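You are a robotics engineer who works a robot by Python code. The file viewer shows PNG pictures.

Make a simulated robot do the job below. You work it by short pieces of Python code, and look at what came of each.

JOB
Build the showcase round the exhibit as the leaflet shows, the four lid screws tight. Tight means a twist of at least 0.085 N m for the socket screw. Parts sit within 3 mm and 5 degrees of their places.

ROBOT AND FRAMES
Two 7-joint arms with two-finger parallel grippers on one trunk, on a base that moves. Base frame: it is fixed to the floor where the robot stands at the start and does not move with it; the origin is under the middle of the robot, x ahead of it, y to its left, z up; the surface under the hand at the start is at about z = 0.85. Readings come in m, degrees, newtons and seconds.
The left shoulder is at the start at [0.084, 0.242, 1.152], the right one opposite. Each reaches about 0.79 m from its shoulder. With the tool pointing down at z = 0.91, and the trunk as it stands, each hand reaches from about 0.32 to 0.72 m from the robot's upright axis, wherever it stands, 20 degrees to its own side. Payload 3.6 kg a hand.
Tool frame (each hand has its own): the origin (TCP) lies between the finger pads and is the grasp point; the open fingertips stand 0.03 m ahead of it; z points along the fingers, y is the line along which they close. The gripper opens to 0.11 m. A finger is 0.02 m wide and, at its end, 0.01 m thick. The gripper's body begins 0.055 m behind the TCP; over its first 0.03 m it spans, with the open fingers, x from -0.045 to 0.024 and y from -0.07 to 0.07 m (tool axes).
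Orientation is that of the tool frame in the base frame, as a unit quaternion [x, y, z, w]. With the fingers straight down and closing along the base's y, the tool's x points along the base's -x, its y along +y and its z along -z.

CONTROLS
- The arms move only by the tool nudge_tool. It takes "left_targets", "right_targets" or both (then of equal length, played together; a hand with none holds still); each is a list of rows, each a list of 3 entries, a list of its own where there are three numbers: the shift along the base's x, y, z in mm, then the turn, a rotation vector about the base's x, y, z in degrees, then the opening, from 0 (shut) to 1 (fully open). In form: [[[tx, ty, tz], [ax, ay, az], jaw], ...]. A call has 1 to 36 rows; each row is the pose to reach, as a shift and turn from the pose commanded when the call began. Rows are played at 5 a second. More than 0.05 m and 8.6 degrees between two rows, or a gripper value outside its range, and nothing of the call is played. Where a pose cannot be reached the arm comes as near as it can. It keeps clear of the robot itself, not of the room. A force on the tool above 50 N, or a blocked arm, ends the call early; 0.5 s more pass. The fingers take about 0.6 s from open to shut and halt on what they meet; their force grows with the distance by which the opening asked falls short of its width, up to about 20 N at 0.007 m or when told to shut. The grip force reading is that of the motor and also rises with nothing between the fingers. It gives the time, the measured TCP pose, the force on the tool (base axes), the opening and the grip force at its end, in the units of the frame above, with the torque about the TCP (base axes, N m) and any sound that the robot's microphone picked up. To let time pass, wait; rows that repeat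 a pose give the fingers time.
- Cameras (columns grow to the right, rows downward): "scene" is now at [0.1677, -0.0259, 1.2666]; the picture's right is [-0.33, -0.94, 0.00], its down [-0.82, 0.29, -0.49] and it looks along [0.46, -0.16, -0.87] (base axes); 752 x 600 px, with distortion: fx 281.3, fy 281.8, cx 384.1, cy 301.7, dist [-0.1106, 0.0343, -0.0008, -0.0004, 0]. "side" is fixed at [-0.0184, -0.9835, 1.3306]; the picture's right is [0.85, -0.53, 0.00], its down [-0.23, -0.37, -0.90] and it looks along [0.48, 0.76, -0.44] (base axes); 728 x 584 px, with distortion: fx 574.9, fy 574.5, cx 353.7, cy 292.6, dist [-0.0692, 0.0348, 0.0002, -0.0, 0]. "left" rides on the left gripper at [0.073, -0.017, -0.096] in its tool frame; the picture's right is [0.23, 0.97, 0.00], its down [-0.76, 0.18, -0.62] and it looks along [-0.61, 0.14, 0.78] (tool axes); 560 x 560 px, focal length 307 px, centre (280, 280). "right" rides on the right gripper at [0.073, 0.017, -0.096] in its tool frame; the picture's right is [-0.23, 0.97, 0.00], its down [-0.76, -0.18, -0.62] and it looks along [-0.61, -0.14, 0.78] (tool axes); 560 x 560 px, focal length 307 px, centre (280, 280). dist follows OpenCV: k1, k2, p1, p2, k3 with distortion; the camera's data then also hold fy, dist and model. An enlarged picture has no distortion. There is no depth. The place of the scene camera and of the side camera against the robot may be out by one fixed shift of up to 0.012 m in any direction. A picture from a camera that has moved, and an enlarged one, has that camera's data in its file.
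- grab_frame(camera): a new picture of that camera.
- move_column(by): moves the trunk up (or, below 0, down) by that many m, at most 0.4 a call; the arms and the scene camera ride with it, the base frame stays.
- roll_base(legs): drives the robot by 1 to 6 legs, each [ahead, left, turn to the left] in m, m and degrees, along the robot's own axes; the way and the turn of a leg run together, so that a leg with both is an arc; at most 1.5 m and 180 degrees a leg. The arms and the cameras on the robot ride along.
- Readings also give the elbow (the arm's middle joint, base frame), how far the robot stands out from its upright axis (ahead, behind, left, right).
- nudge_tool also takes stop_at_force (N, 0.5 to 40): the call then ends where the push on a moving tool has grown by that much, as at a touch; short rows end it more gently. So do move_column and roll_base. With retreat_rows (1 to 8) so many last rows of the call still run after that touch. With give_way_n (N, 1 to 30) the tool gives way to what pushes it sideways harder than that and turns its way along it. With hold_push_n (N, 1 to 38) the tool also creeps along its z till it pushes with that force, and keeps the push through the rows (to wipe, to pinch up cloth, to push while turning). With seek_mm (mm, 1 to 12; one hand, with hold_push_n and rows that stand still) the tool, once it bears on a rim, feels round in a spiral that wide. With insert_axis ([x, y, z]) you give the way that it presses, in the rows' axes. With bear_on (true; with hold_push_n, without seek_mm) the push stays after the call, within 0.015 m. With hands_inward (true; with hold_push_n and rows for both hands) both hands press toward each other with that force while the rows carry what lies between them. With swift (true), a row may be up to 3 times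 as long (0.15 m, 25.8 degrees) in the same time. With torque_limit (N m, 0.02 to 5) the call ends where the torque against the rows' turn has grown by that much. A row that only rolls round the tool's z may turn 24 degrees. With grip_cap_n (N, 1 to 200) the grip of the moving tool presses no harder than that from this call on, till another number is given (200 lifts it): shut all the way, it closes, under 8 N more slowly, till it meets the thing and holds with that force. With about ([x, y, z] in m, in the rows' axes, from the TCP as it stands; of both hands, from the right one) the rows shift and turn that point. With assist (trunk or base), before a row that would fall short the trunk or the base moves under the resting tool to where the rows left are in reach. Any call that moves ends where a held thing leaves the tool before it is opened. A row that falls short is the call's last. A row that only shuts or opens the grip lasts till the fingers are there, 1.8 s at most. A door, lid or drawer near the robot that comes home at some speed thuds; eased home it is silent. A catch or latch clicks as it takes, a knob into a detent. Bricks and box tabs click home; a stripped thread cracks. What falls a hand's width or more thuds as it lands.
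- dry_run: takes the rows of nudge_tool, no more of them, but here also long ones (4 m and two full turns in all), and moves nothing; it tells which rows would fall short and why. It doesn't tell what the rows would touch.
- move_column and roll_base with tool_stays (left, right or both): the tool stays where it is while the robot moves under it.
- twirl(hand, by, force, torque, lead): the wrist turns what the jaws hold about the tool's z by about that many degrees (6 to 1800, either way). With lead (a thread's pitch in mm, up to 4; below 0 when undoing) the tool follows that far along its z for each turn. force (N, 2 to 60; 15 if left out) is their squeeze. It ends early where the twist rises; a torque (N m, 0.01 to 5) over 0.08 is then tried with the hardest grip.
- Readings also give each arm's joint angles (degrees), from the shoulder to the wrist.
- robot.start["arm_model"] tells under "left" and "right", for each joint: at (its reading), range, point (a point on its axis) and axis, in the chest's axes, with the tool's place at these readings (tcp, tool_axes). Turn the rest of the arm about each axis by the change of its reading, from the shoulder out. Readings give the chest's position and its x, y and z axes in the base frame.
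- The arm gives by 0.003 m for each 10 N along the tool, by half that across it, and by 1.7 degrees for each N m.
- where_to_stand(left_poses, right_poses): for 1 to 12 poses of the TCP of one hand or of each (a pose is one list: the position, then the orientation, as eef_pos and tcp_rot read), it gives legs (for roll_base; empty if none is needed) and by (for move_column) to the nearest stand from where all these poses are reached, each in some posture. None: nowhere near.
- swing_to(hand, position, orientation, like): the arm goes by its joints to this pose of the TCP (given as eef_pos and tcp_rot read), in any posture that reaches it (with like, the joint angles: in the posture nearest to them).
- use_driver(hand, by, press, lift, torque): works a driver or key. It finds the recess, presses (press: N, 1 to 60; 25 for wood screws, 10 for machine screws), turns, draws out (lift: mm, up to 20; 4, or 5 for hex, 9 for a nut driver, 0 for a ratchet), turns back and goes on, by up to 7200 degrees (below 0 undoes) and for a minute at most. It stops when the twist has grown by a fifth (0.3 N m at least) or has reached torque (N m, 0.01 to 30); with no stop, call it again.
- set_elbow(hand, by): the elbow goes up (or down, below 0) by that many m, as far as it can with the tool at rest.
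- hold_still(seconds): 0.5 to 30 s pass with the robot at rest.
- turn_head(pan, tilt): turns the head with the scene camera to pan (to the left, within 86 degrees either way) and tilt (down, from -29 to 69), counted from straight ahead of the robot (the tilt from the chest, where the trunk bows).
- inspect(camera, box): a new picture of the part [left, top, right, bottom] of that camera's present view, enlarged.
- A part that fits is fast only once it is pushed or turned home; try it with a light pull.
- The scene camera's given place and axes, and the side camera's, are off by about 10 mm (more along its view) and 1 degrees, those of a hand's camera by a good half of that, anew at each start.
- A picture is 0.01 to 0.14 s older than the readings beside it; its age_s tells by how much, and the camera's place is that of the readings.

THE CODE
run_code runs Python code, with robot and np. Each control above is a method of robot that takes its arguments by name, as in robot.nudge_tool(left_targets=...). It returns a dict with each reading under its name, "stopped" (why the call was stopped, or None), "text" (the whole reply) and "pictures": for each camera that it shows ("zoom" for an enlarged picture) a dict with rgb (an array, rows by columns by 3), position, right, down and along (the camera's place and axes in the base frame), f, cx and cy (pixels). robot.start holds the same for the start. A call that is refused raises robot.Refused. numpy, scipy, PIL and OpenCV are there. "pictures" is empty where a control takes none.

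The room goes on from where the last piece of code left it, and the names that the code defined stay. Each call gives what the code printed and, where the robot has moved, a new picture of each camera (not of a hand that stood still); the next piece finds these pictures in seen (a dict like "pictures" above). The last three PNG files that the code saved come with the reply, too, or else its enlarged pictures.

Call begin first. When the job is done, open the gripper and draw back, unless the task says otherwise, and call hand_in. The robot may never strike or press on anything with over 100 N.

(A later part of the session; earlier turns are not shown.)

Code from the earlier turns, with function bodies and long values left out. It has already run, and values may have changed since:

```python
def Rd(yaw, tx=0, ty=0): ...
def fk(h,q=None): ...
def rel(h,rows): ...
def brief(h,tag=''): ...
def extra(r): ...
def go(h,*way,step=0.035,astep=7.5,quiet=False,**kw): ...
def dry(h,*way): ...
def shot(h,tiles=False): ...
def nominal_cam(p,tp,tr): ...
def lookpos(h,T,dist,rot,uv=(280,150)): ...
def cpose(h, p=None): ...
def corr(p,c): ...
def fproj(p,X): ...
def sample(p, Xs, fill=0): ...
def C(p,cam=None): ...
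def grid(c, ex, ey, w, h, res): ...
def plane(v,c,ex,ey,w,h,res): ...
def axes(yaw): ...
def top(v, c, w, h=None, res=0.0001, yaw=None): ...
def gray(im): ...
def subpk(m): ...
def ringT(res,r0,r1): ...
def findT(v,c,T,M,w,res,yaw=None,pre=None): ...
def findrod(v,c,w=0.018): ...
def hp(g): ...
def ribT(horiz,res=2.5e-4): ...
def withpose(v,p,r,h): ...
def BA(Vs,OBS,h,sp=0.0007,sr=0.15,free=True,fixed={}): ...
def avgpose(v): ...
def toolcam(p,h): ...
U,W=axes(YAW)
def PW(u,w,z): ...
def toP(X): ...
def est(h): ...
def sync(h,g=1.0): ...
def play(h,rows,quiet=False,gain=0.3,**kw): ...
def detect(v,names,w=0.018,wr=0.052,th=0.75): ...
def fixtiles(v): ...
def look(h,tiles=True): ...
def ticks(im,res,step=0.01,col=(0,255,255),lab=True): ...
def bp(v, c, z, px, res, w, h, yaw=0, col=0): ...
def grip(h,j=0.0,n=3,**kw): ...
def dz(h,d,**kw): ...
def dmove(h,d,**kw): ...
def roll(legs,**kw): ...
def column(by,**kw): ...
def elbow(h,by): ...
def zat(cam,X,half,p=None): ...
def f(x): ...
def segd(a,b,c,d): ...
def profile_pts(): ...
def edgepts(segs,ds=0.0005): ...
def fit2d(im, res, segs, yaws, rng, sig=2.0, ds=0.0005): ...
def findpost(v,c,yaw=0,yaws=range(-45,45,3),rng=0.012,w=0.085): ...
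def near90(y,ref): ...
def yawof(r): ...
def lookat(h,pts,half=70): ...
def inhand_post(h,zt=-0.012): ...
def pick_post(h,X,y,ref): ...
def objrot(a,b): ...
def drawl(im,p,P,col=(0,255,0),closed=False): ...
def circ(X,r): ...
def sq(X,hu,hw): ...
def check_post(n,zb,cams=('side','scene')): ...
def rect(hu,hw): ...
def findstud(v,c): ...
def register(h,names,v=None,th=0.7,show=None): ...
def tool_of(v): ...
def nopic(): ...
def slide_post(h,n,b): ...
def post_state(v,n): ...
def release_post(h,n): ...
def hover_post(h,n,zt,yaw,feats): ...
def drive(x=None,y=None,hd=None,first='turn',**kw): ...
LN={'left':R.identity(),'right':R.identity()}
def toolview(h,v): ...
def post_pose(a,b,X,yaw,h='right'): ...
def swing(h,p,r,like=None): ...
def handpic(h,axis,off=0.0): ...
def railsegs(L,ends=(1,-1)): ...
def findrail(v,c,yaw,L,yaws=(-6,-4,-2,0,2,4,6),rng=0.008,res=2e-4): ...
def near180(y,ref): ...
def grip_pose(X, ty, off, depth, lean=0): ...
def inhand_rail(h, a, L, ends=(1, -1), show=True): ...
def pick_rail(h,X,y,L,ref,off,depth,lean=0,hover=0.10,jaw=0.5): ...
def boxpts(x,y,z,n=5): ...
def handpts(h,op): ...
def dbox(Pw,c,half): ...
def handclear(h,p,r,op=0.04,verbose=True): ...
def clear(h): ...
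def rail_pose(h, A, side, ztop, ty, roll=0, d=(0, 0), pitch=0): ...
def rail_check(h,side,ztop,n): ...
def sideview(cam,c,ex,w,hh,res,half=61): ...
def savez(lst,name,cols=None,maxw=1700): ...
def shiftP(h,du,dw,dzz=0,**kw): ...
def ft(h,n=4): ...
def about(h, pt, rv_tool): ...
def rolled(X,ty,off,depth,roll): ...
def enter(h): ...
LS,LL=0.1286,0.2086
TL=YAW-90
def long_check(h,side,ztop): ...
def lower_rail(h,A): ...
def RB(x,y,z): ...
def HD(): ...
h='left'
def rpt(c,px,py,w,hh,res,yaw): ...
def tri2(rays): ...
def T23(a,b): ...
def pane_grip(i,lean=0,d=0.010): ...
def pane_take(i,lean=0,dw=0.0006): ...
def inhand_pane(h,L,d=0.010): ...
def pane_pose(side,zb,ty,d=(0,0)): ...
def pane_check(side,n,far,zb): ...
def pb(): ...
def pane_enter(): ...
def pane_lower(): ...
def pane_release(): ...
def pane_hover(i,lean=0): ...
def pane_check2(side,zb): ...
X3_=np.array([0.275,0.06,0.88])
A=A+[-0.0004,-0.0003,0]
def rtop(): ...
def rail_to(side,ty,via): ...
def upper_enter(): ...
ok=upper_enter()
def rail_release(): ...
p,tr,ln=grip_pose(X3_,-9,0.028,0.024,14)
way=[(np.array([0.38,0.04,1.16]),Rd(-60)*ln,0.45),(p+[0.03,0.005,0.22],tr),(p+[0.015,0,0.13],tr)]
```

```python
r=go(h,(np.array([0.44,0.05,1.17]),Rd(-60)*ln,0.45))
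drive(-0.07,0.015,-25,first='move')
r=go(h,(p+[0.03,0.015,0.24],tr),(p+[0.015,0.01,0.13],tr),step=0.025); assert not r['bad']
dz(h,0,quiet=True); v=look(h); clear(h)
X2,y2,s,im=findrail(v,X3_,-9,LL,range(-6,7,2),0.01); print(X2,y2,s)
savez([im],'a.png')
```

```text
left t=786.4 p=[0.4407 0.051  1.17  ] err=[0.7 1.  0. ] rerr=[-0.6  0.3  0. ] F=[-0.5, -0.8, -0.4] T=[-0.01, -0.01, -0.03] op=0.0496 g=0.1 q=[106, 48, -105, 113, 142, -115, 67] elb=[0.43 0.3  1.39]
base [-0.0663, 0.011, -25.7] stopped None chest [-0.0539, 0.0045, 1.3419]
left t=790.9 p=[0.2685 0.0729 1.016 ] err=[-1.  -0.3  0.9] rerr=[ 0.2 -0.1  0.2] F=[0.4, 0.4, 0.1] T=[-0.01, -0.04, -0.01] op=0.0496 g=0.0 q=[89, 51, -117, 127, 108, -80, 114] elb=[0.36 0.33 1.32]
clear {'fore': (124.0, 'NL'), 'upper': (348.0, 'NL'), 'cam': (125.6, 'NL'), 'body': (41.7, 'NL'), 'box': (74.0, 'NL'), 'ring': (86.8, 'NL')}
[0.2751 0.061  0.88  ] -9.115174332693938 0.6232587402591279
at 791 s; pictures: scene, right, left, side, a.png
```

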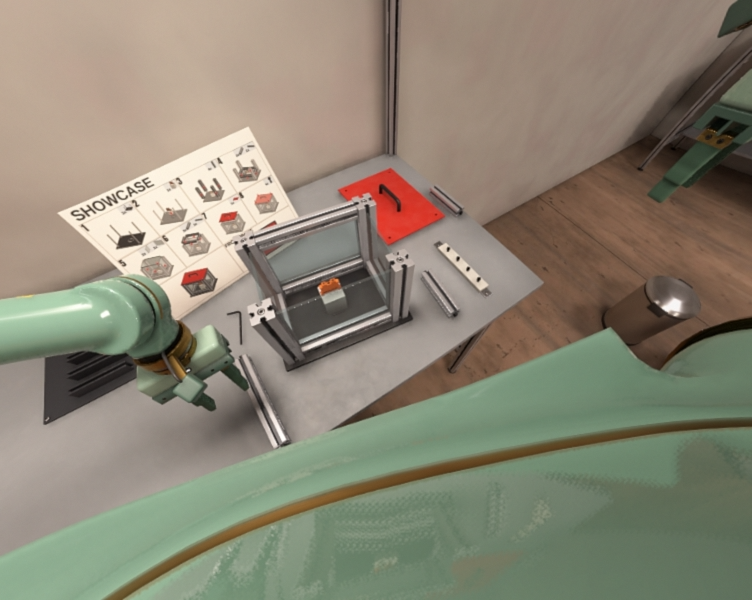

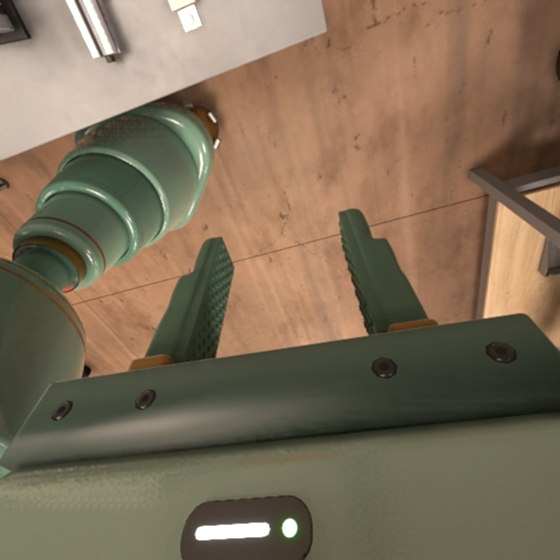

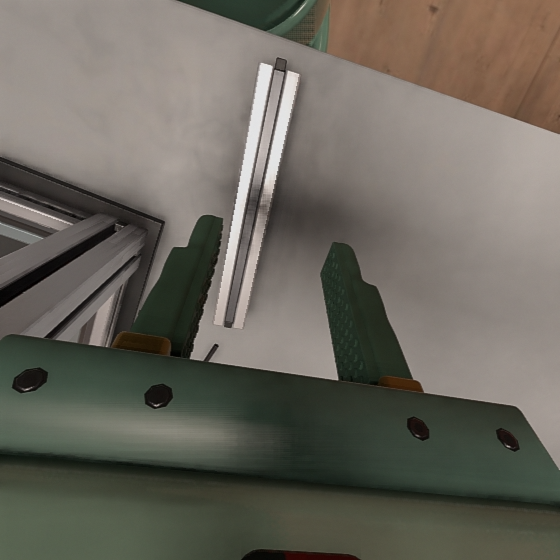

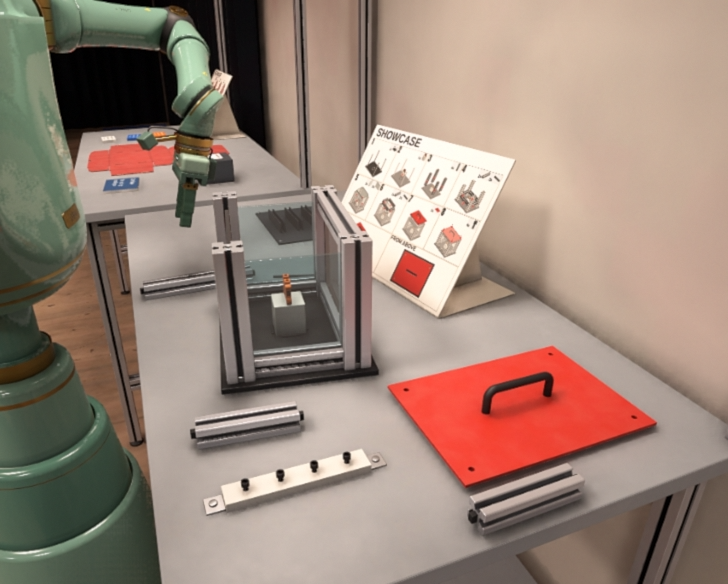

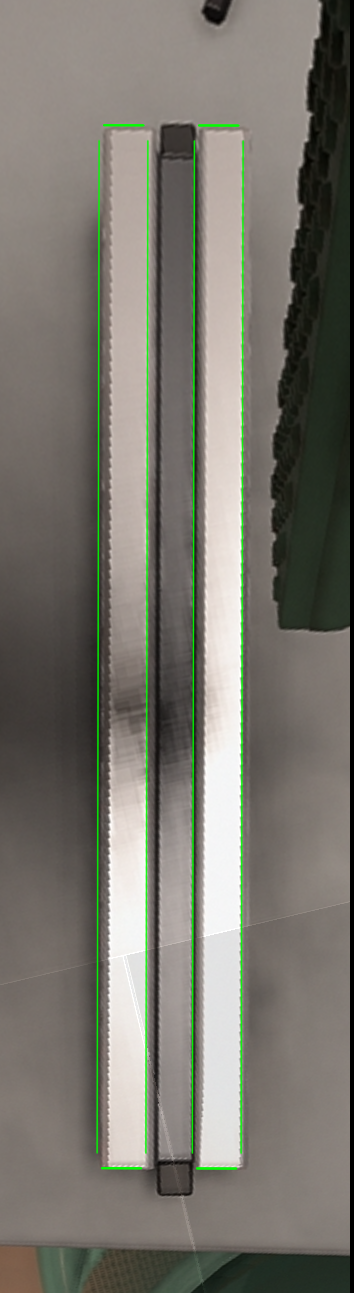

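```python
X2=X2-axes(y2)[1]*0.001
A,im=pick_rail(h,X2,y2,LL,-9,0.028,0.024,14,hover=0.10,jaw=0.45)
r=dmove(h,[0.005,0.02,0.06],step=0.01)
im2=inhand_rail(h,A,LL)
savez([im[600:],im2[:1100]],'a.png')
```

```text
left t=792.1 p=[0.2288 0.0665 0.9866] err=[-0.9 -0.7  1.5] rerr=[ 0.1 -0.2  0.3] F=[0.0, -0.7, -0.1] T=[0.01, 0.0, 0.01] op=0.0496 g=0.0 q=[83, 47, -118, 129, 98, -77, 122] elb=[0.36 0.31 1.29]
rail [0.2747 0.0591 0.88  ] -9.04 0.61 [-0.3 -0.9  0. ]
clear {'fore': (97.0, 'NL'), 'upper': (331.0, 'NL'), 'cam': (118.3, 'NL'), 'body': (43.3, 'NL'), 'box': (62.3, 'NL'), 'ring': (70.9, 'NL')}
left t=795.4 p=[0.2542 0.0627 0.885 ] err=[-0.1  0.1 -0.1] rerr=[ 0.1  0.1 -0.3] F=[-0.7, 0.1, 0.0] T=[0.01, 0.01, 0.03] op=0.0496 g=0.1 q=[70, 42, -118, 110, 90, -68, 109] elb=[0.35 0.29 1.24]
left t=796.4 p=[0.2544 0.0627 0.8855] err=[ 0.1 -0.2  0.4] rerr=[ 0.1  0.  -0.2] F=[-0.4, 0.5, 1.9] T=[-0.02, -0.05, -0.01] op=0.0299 g=19.8 q=[70, 42, -118, 110, 90, -68, 109] elb=[0.35 0.29 1.24]
rail top middle in the tool [-0.0207  0.      0.0052]
left t=797.6 p=[0.2557 0.0623 0.9064] err=[ 1.4 -0.6  1.3] rerr=[ 0.1  0.2 -0.2] F=[0.3, 0.2, -2.1] T=[0.03, 0.0, -0.01] op=0.0299 g=19.8 q=[73, 43, -118, 113, 92, -70, 110] elb=[0.36 0.29 1.24]
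left t=799.5 p=[0.2605 0.0831 0.9656] err=[1.  0.3 0.5] rerr=[ 0.1  0.1 -0.2] F=[0.2, 0.3, -2.4] T=[0.02, 0.07, -0.02] op=0.0299 g=20.0 q=[81, 50, -118, 124, 98, -76, 112] elb=[0.36 0.33 1.28]
at 799 s; pictures: scene, left, side, a.png
```

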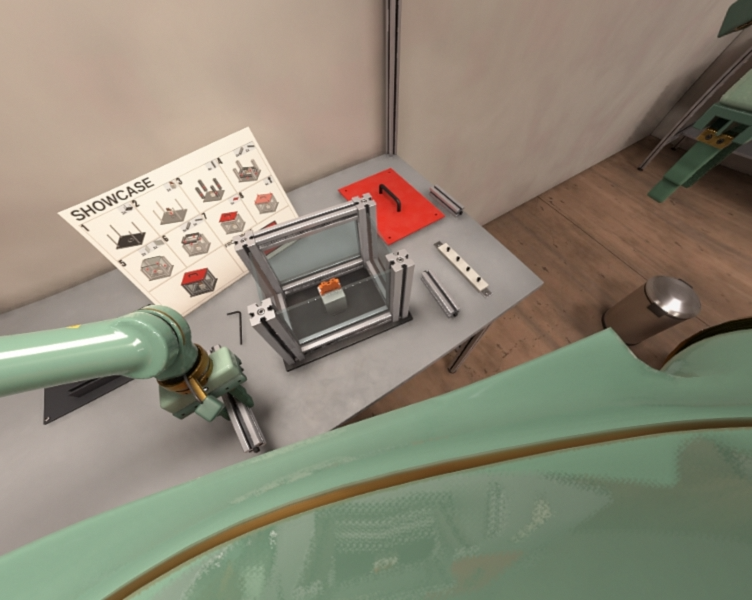

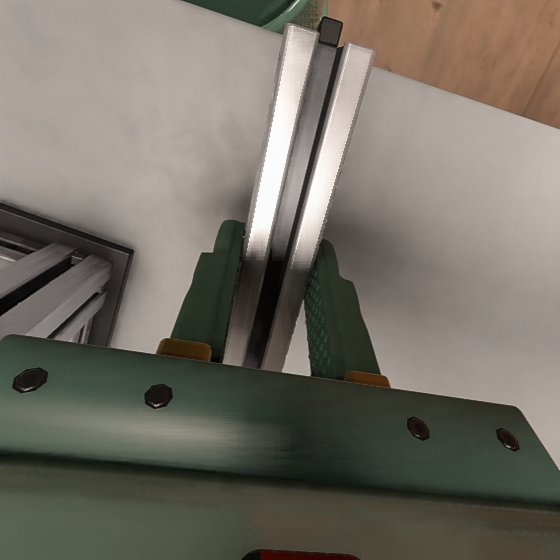

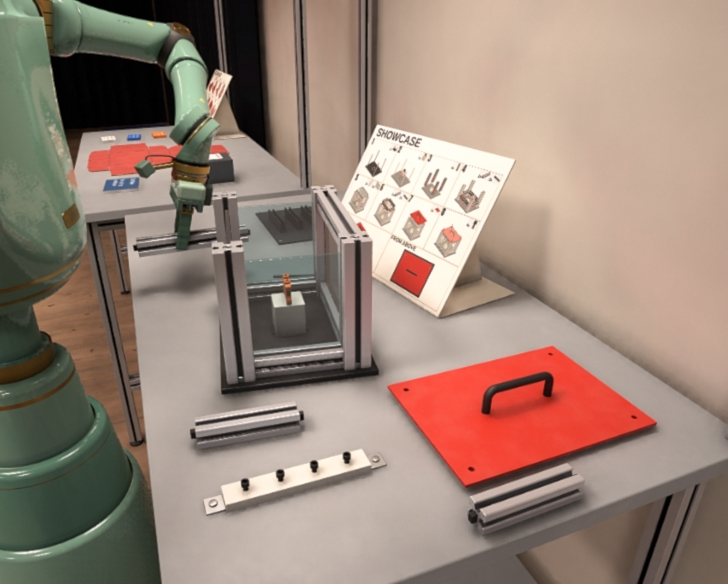

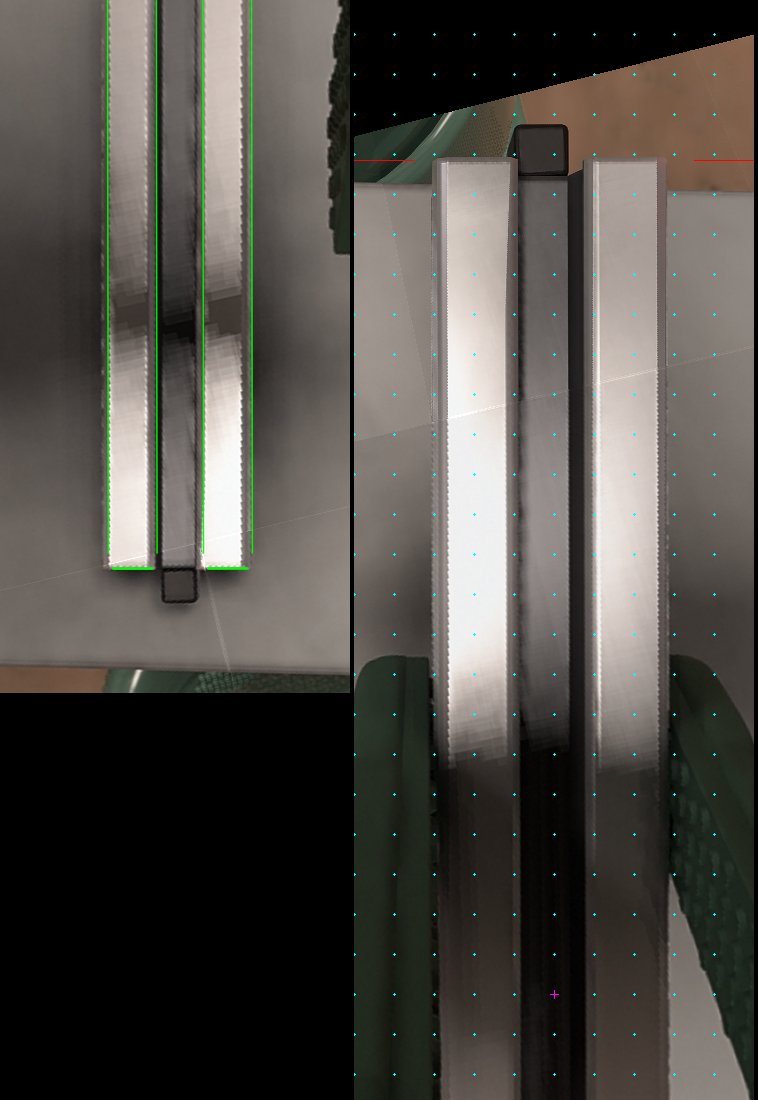

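```python
A=A+[0.0003,-0.0003,0]
rail_to('N',TL,[(np.array([0.32,0.11,1.15]),Rd(-12)*LN[h]),(np.array([0.32,0.0,1.15]),Rd(-80)*LN[h])])
savez(long_check(h,'N',rtop()[2]),'a.png',3)
```

```text
left t=805.8 p=[ 0.2697 -0.1508  1.136 ] err=[-0.3  0.8  0.8] rerr=[-0.3  0.3 -0.1] F=[0.2, 0.4, -1.2] T=[0.04, -0.02, 0.0] op=0.0299 g=20.3 q=[95, 5, -98, 94, 133, -118, 45] elb=[0.35 0.08 1.35]
left t=808.5 p=[ 0.2717 -0.1534  1.1026] err=[ 1.7 -1.8  0.9] rerr=[-0.   0.2 -0.1] F=[-0.6, 1.3, -1.5] T=[0.0, -0.03, 0.0] op=0.0299 g=20.2 q=[91, 4, -99, 93, 128, -116, 44] elb=[0.35 0.08 1.33]
[-0.0836 -0.0012  1.0969]
at 809 s; pictures: scene, left, side, a.png
```

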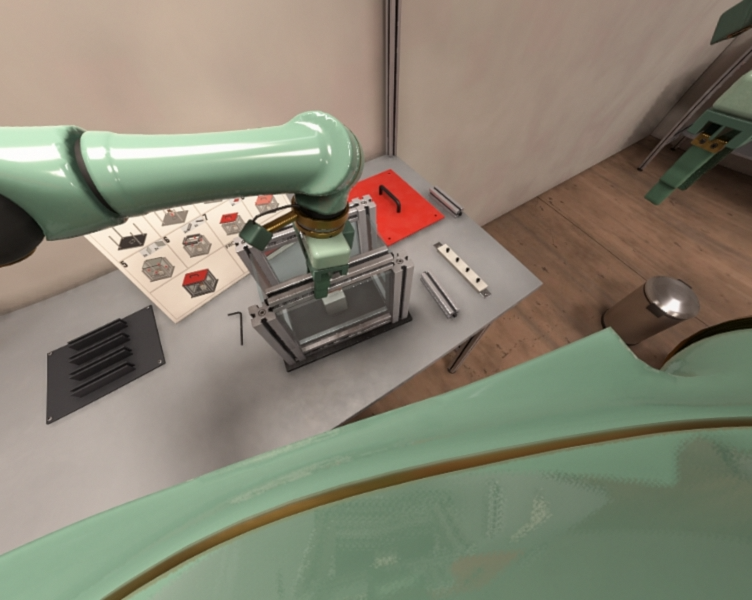

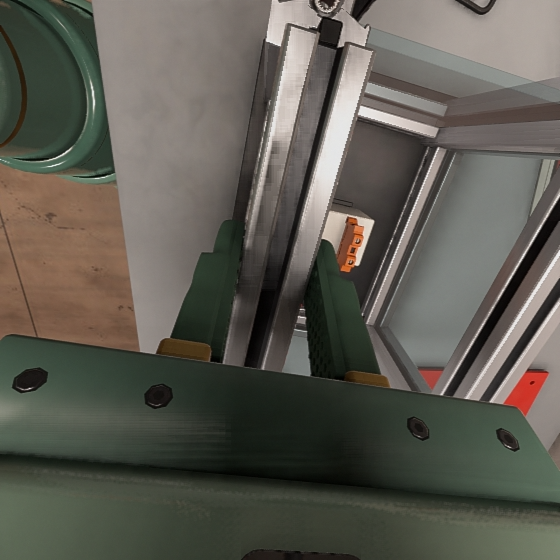

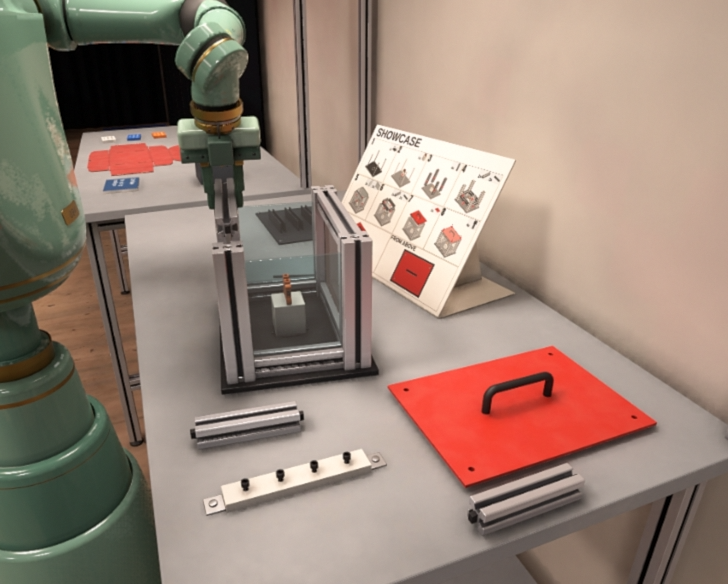

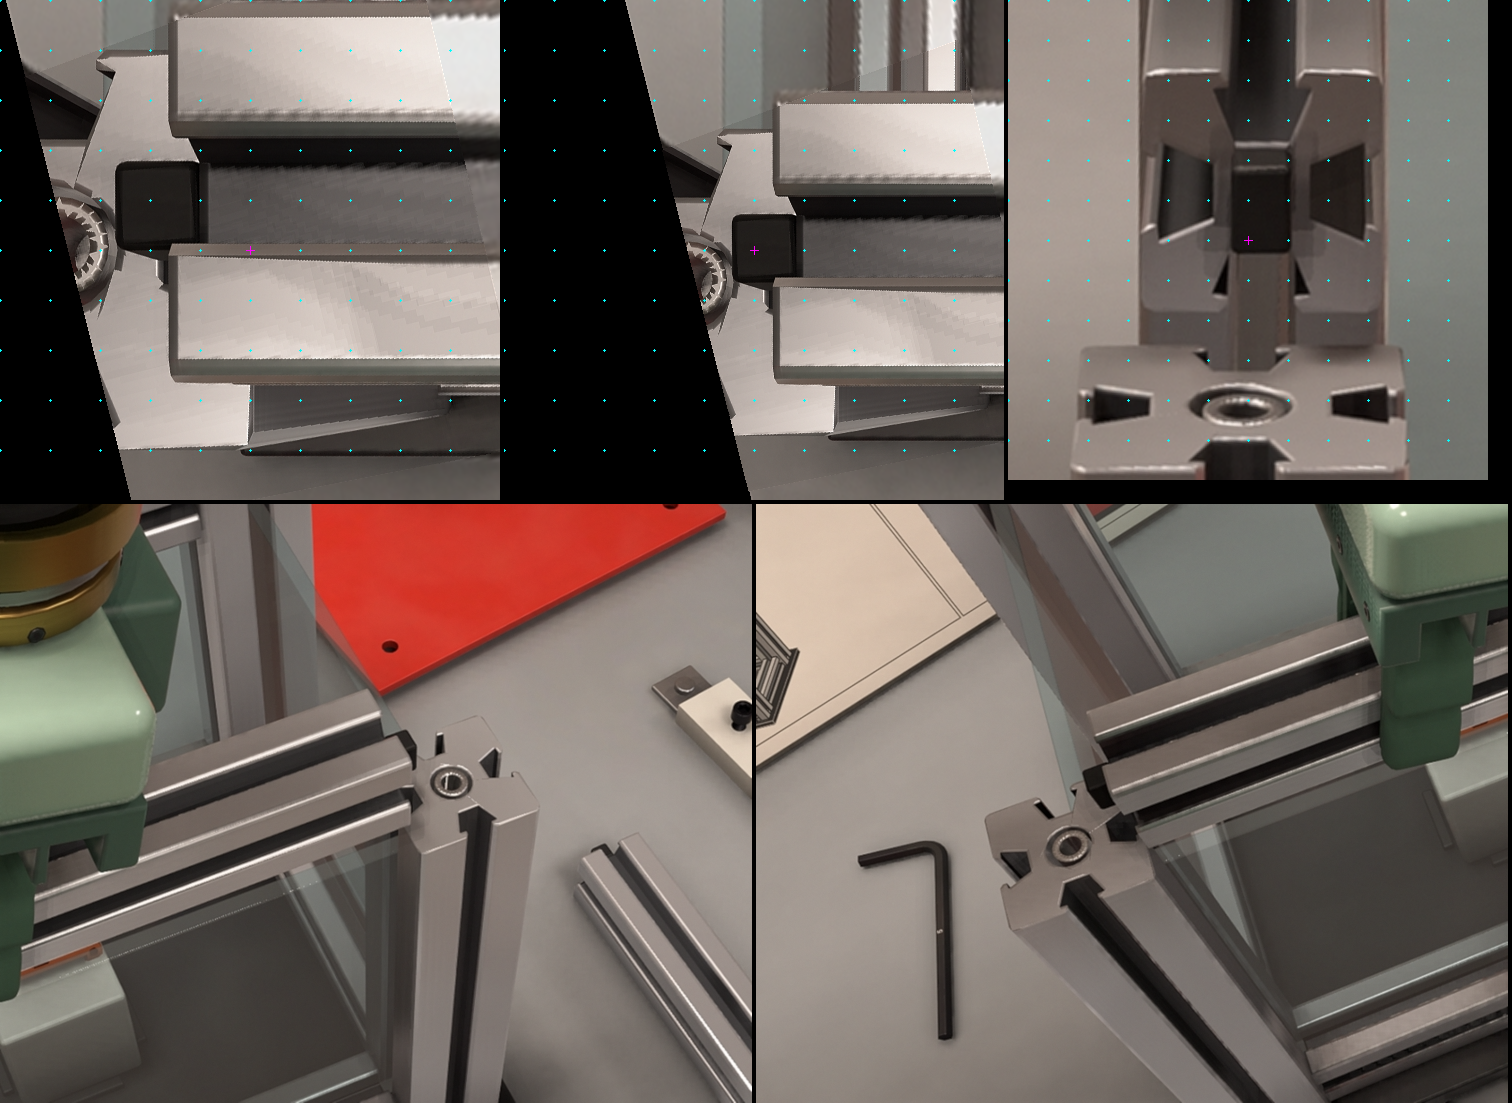

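```python
p,tr=about(h,A,[0,0,0.3]); go(h,(p-U*0.0019+W*0.0012-[0,0,0.0015],tr),gain=0); print(rtop())
savez(long_check(h,'N',rtop()[2])[:3],'a.png',3)
```

```text
left t=809.2 p=[ 0.2696 -0.1501  1.0994] err=[ 0.9 -0.2 -0.8] rerr=[-0.   0.2  0.2] F=[0.3, 0.0, -1.5] T=[0.02, -0.02, 0.03] op=0.0299 g=20.0 q=[91, 4, -99, 94, 128, -116, 44] elb=[0.35 0.08 1.33]
[-0.0863  0.0016  1.0944]
at 809 s; pictures: scene, side, a.png
```

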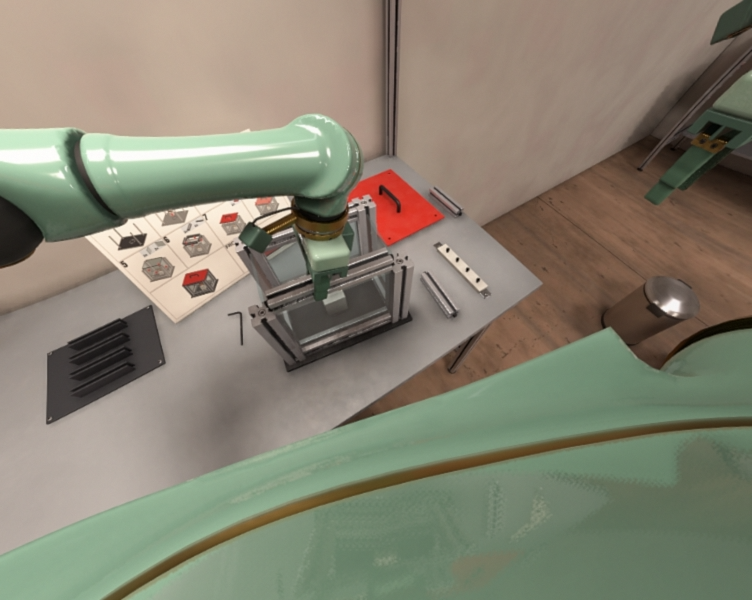

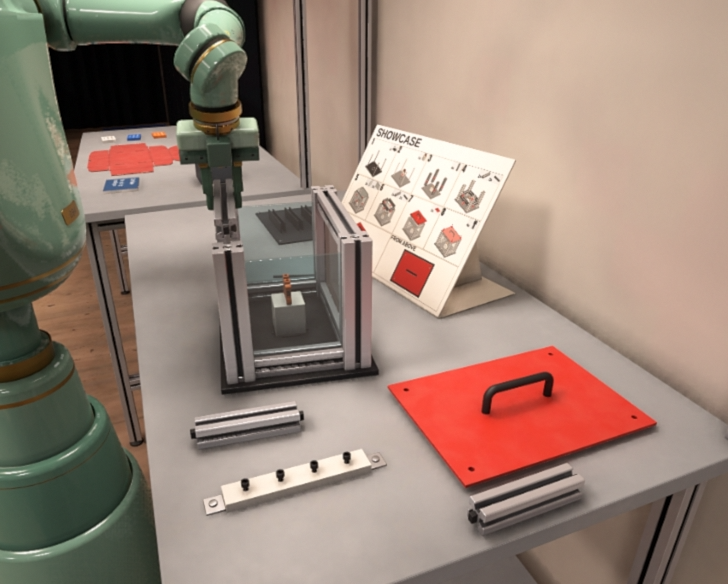

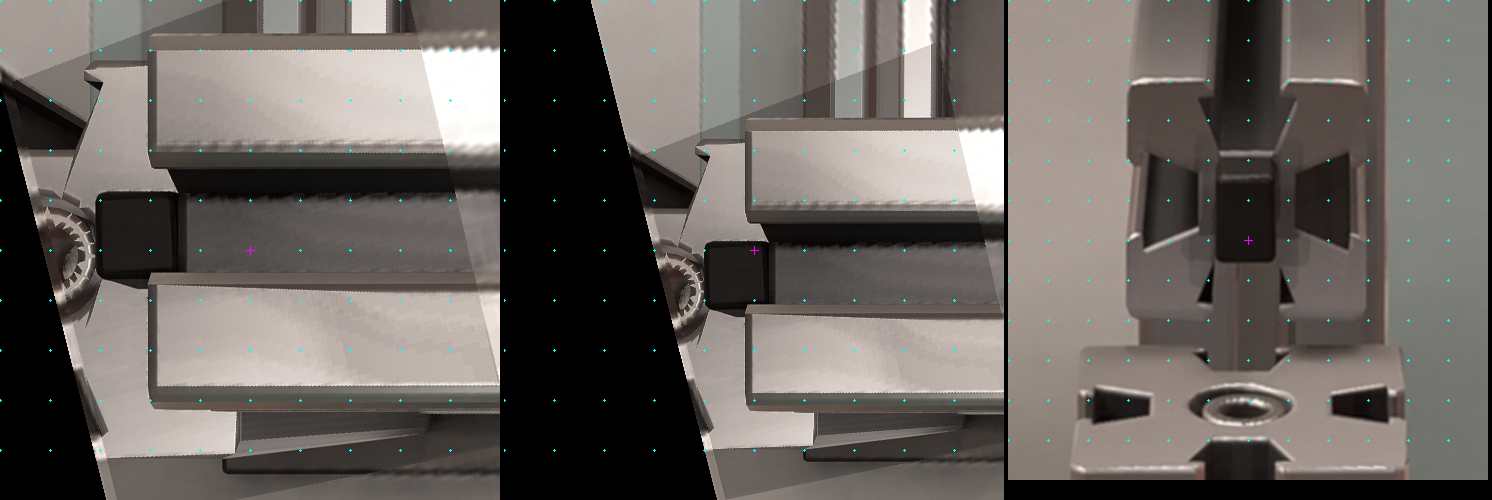

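```python
shiftP(h,0,-0.1,0,quiet=True)
ok=upper_enter(); print(ok)
savez(long_check(h,'N',rtop()[2])[1:],'a.png',2)
```

```text
>> stopped in row 6 (left hand): the force on the tool changed by as much as was asked; the commanded pose now lies on the row's line, as far along as the tool got
STOP left t=811.0 p=[ 0.2696 -0.1512  1.0961] err=[ 0.9 -1.2 -4.1] rerr=[-0.   0.2  0.2] F=[-0.3, 0.4, -1.0] T=[0.06, 0.01, 0.0] op=0.0299 g=20.2 q=[90, 4, -99, 93, 127, -116, 44] elb=[0.35 0.08 1.33]
[-0.0858  0.0005  1.0907]
False
at 811 s; pictures: scene, left, side, a.png
```

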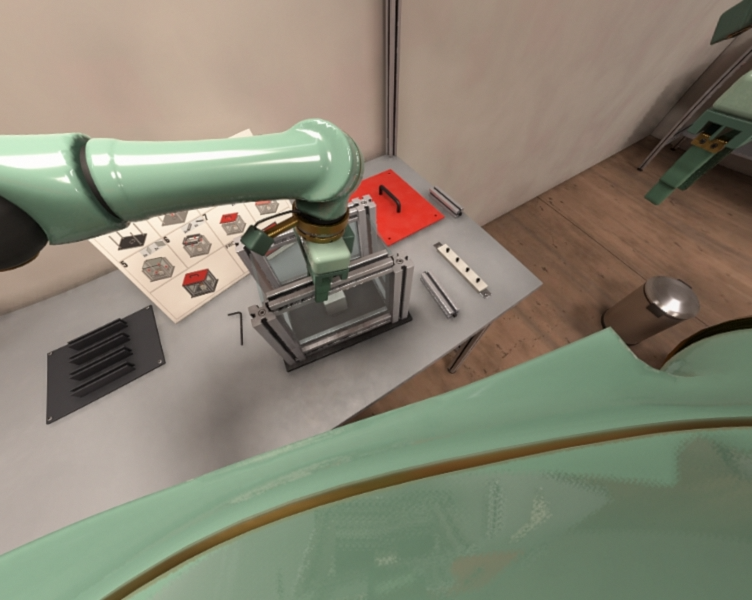

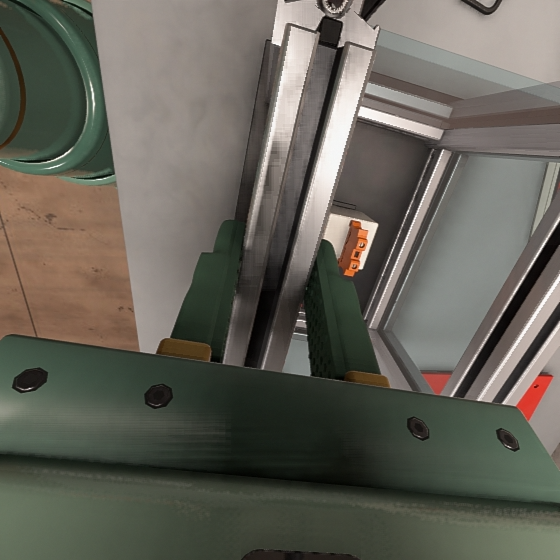

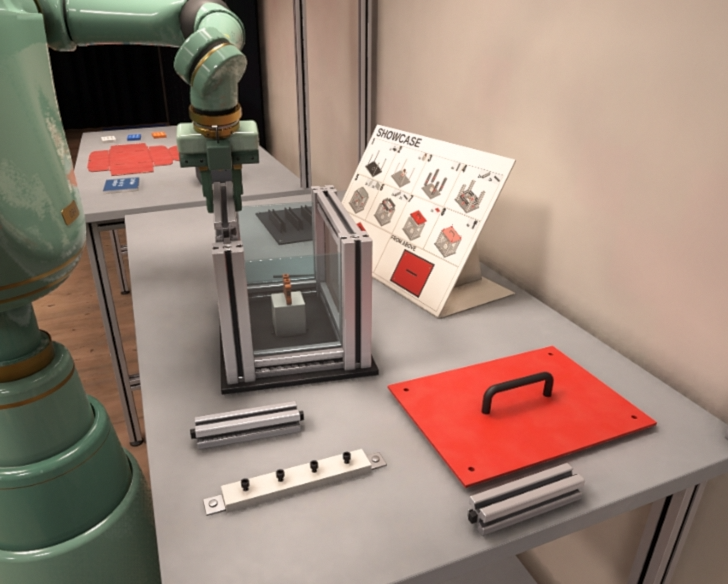

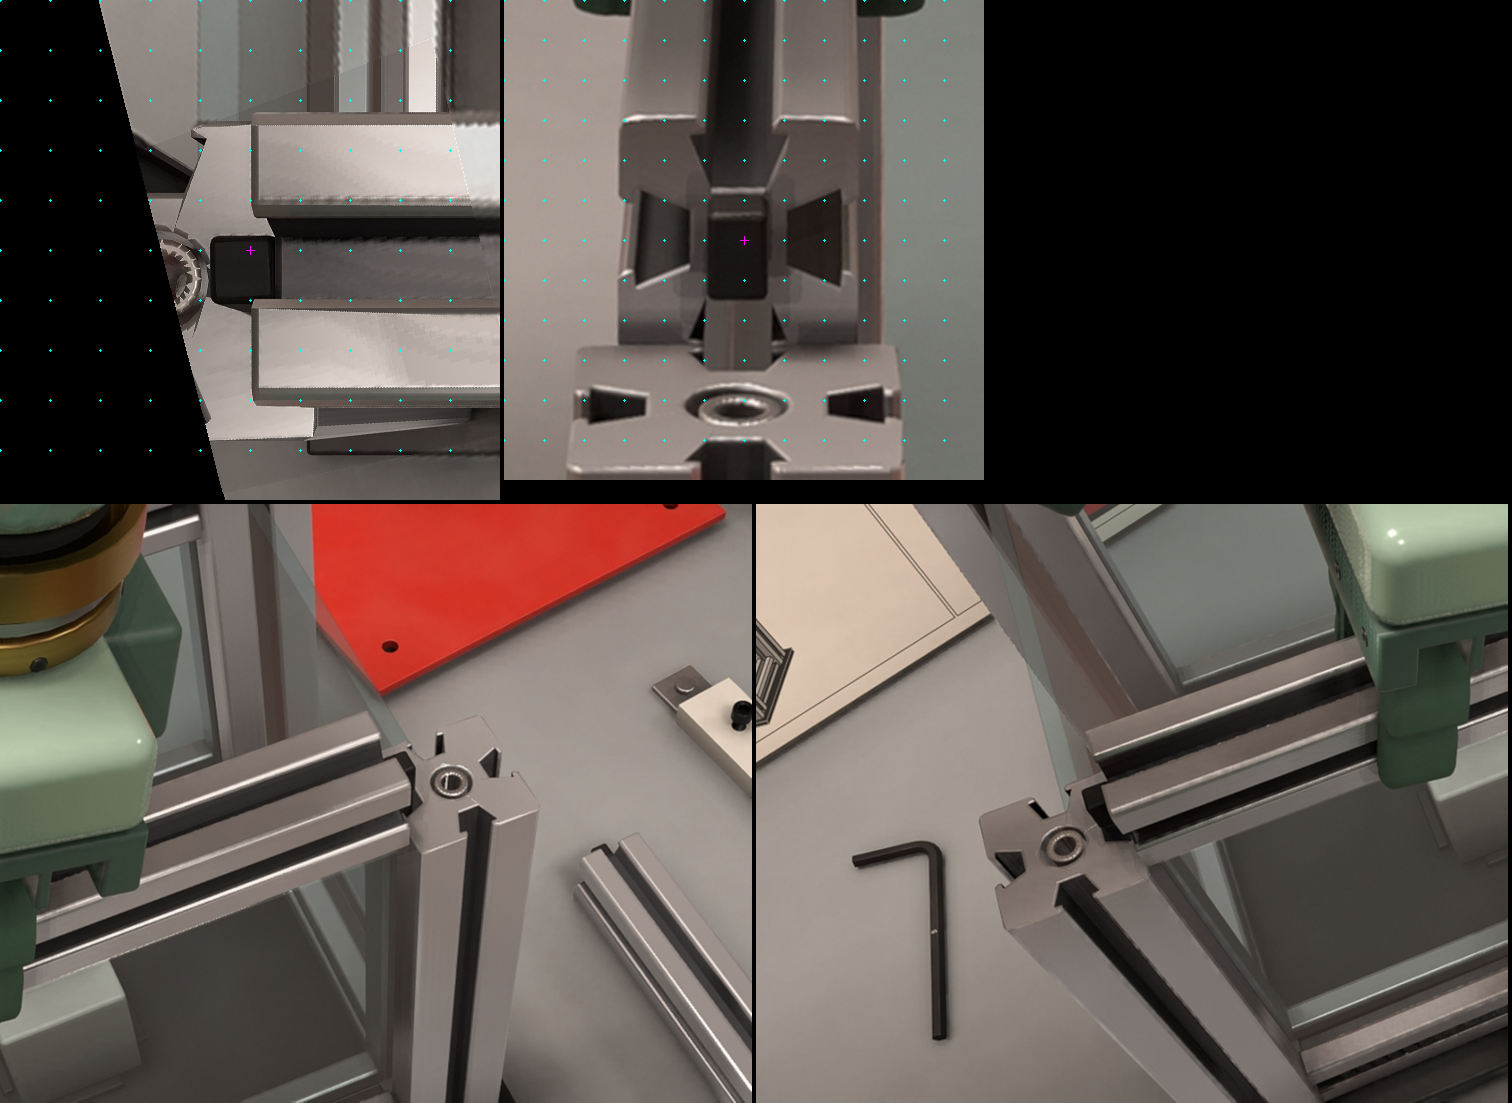

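```python
print(ft(h,3)); dz(h,-0.0006,gain=0); print(ft(h,3))
savez(long_check(h,'N',rtop()[2])[:3],'a.png',3)
```

```text
(array([-0.0015,  0.2119, -1.78  ]), array([ 0.0117, -0.0029,  0.0233]))
left t=812.8 p=[ 0.2697 -0.1512  1.0962] err=[ 0.2 -0.3  1. ] rerr=[-0.   0.1 -0. ] F=[-0.8, 0.4, -2.0] T=[0.02, -0.04, 0.02] op=0.0299 g=20.0 q=[90, 4, -99, 93, 127, -116, 44] elb=[0.35 0.08 1.33]
(array([-0.0942,  0.115 , -2.09  ]), array([ 0.0401, -0.0033, -0.0067]))
at 814 s; pictures: scene, side, a.png
```

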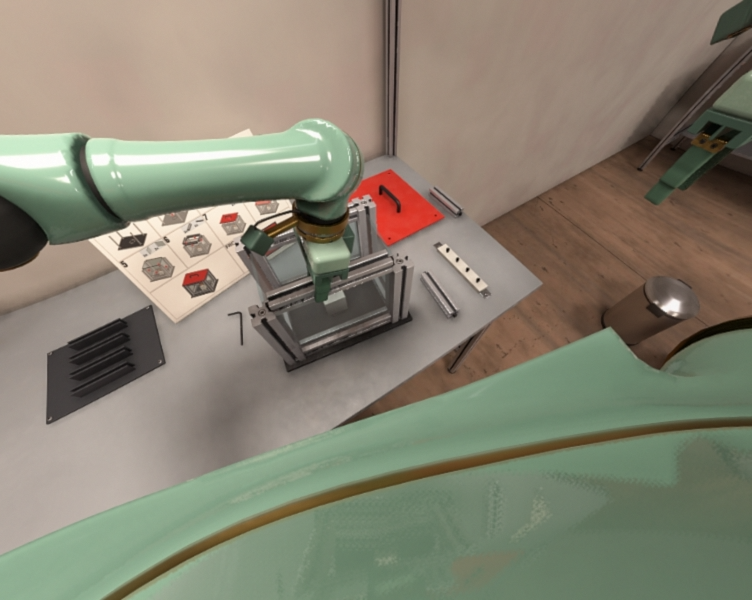

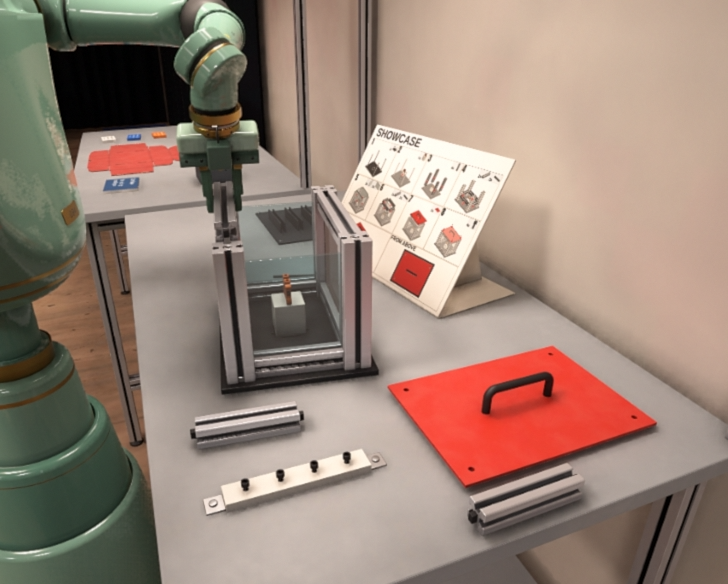

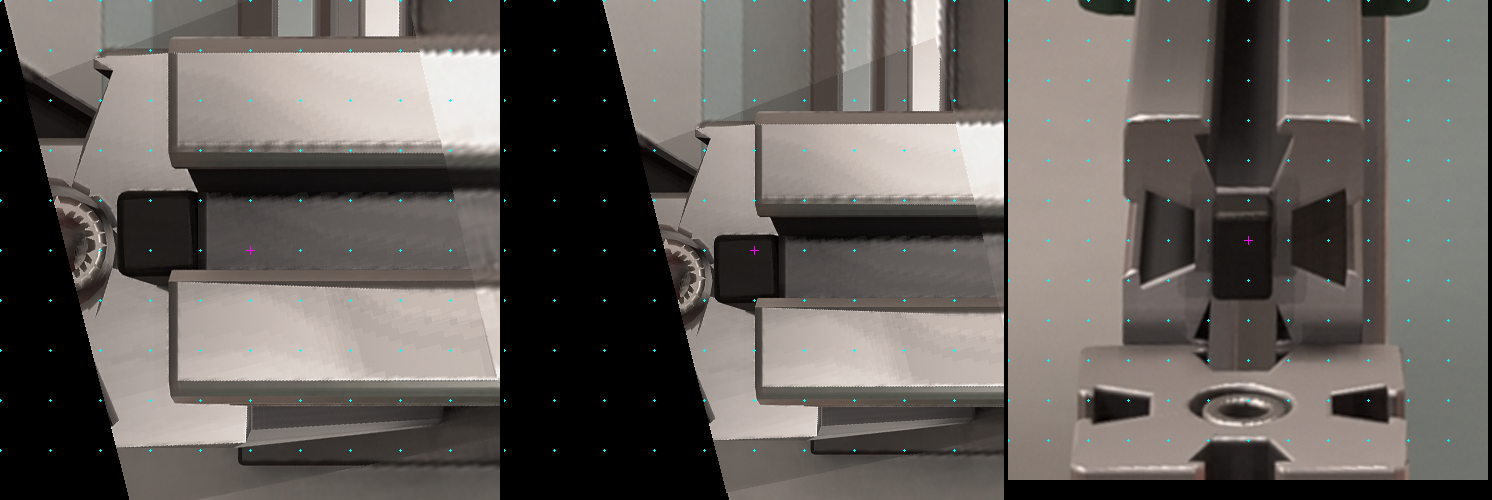

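```python
p,tr=about(h,A,[0,0,0.2]); go(h,(p+U*0.0004-W*0.0003,tr),gain=0)
def feel(n=8,d=0.0006,lim=2.5,F0=-2.0):
    for i in range(n):
        dz(h,-d,gain=0,quiet=True); F,T=ft(h,2); print(rtop().round(4),F.round(1),T.round(3))
        if F[2]-F0>lim: return False
    return True
print(feel())
savez(long_check(h,'N',rtop()[2])[:3],'a.png',3)
```

```text
left t=814.7 p=[ 0.2693 -0.1513  1.0944] err=[-0.5  0.  -0.8] rerr=[ 0.2  0.1 -0.5] F=[0.5, 0.8, -1.9] T=[0.03, -0.02, 0.0] op=0.0299 g=19.6 q=[90, 4, -99, 93, 127, -116, 43] elb=[0.35 0.08 1.33]
[-0.0867  0.0006  1.0893] [ 0.  -0.1 -2. ] [ 0.051 -0.024  0.   ]
[-0.0865  0.0011  1.0882] [ 0.4 -0.2 -2.2] [-0.02  -0.018 -0.01 ]
[-0.0865  0.0011  1.0882] [-0.  -0.4 -1.8] [ 0.014 -0.011  0.04 ]
[-0.0864  0.0002  1.0868] [-0.1 -0.2 -1.7] [0.033 0.012 0.025]
[-0.0864  0.0002  1.0868] [ 0. -0. -2.] [ 0.02   0.018 -0.005]
[-0.0863 -0.0006  1.0866] [-0.1  0.2 -1.8] [ 0.032 -0.015  0.025]
[-0.086   0.0005  1.0859] [ 0.   0.  -1.9] [ 0.048  0.028 -0.005]
[-0.0861  0.0005  1.0859] [ 0.3 -0.2 -1.8] [ 0.05   0.007 -0.015]
True
at 826 s; pictures: scene, left, side, a.png
```

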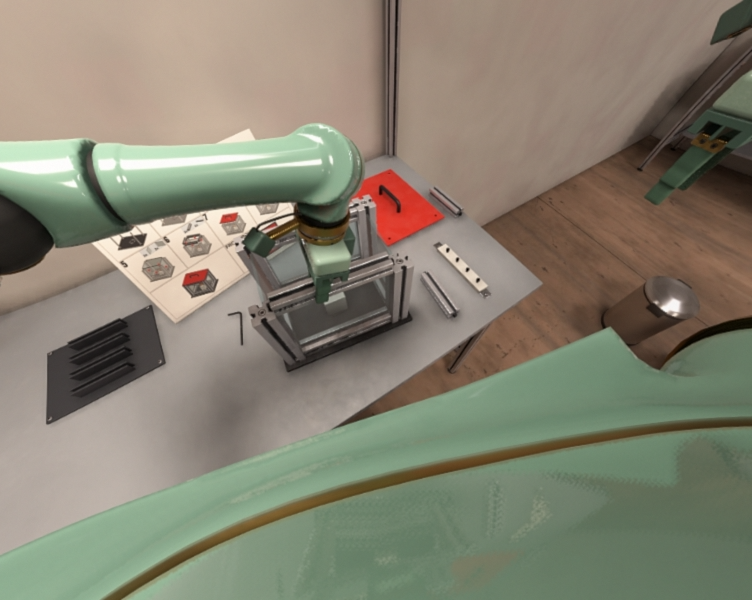

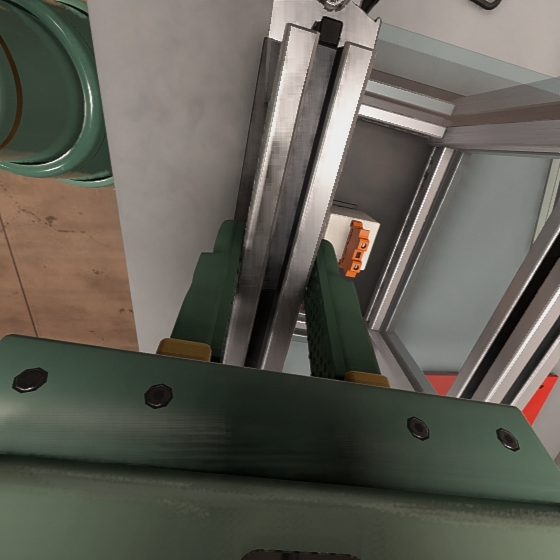

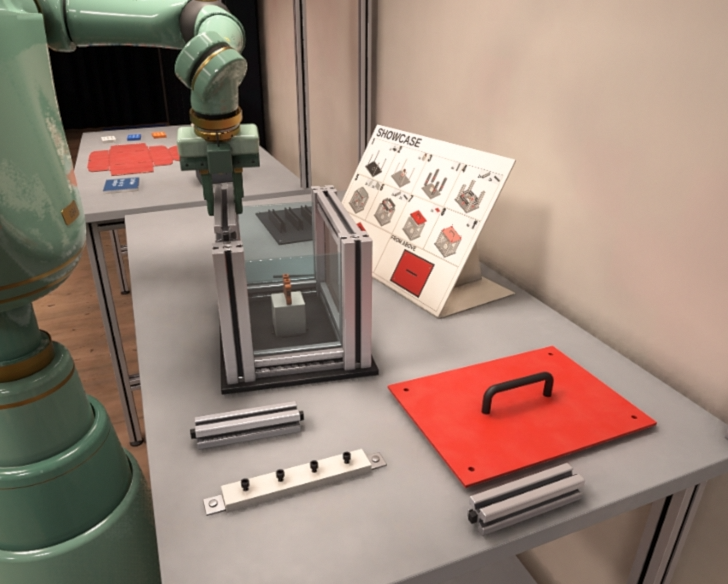

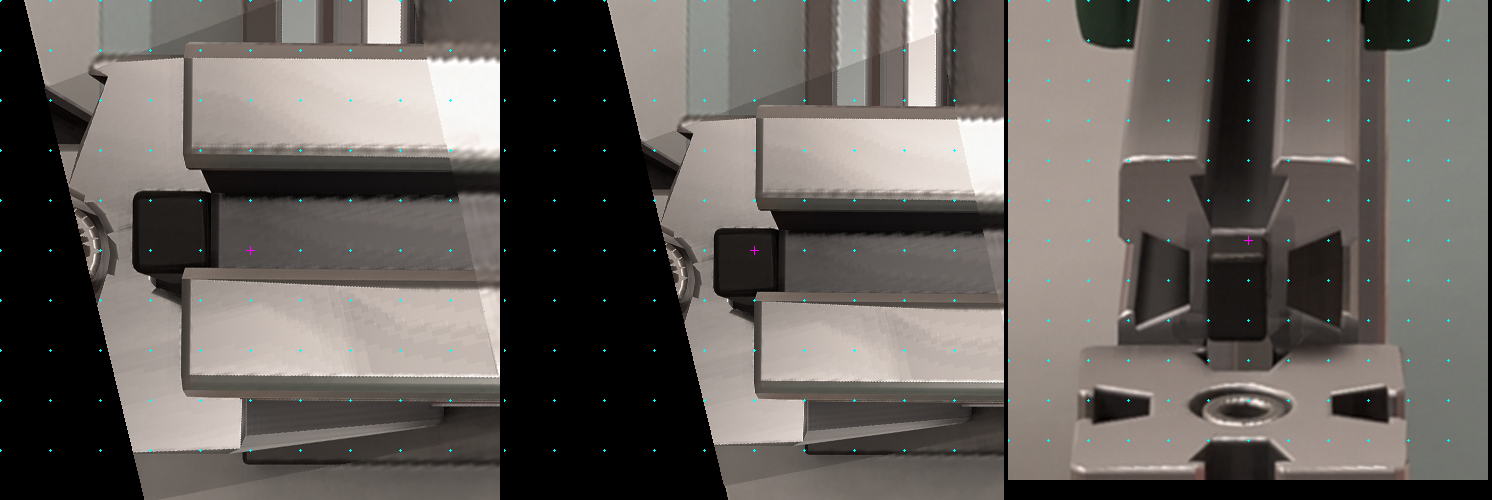

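```python
shiftP(h,0.3,0,0,quiet=True)
ok=upper_enter(); print(ok)
savez(long_check(h,'N',rtop()[2])[1:],'a.png',2)
```

```text
left t=827.8 p=[ 0.2701 -0.1505  1.0843] err=[-0.   0.9  0.9] rerr=[ 0.3  0.1 -0.4] F=[-0.2, -0.3, -1.2] T=[0.06, -0.03, 0.03] op=0.0299 g=20.3 q=[88, 4, -100, 92, 125, -115, 43] elb=[0.35 0.08 1.32]
[-0.0862  0.001   1.0787]
left t=828.6 p=[ 0.2703 -0.151   1.0772] err=[ 0.2  0.4 -0.5] rerr=[ 0.1  0.  -0.4] F=[-0.8, -0.1, -1.8] T=[0.02, 0.03, 0.03] op=0.0299 g=20.3 q=[88, 4, -100, 92, 124, -115, 42] elb=[0.34 0.07 1.31]
[-0.0855  0.0007  1.0725]
   >> stopped in row 14 (left hand): the force on the tool changed by as much as was asked; the commanded pose now lies on the row's line, as far along as the tool got
STOP left t=831.9 p=[ 0.2708 -0.1511  1.0681] err=[ 0.7  0.3 -9.6] rerr=[ 0.1  0.  -0.4] F=[-0.1, 0.7, -1.3] T=[-0.03, 0.02, 0.04] op=0.0299 g=19.6 q=[86, 4, -100, 92, 122, -114, 42] elb=[0.34 0.08 1.31]
[-0.0857  0.0007  1.062 ]
True
at 832 s; pictures: scene, left, side, a.png
```

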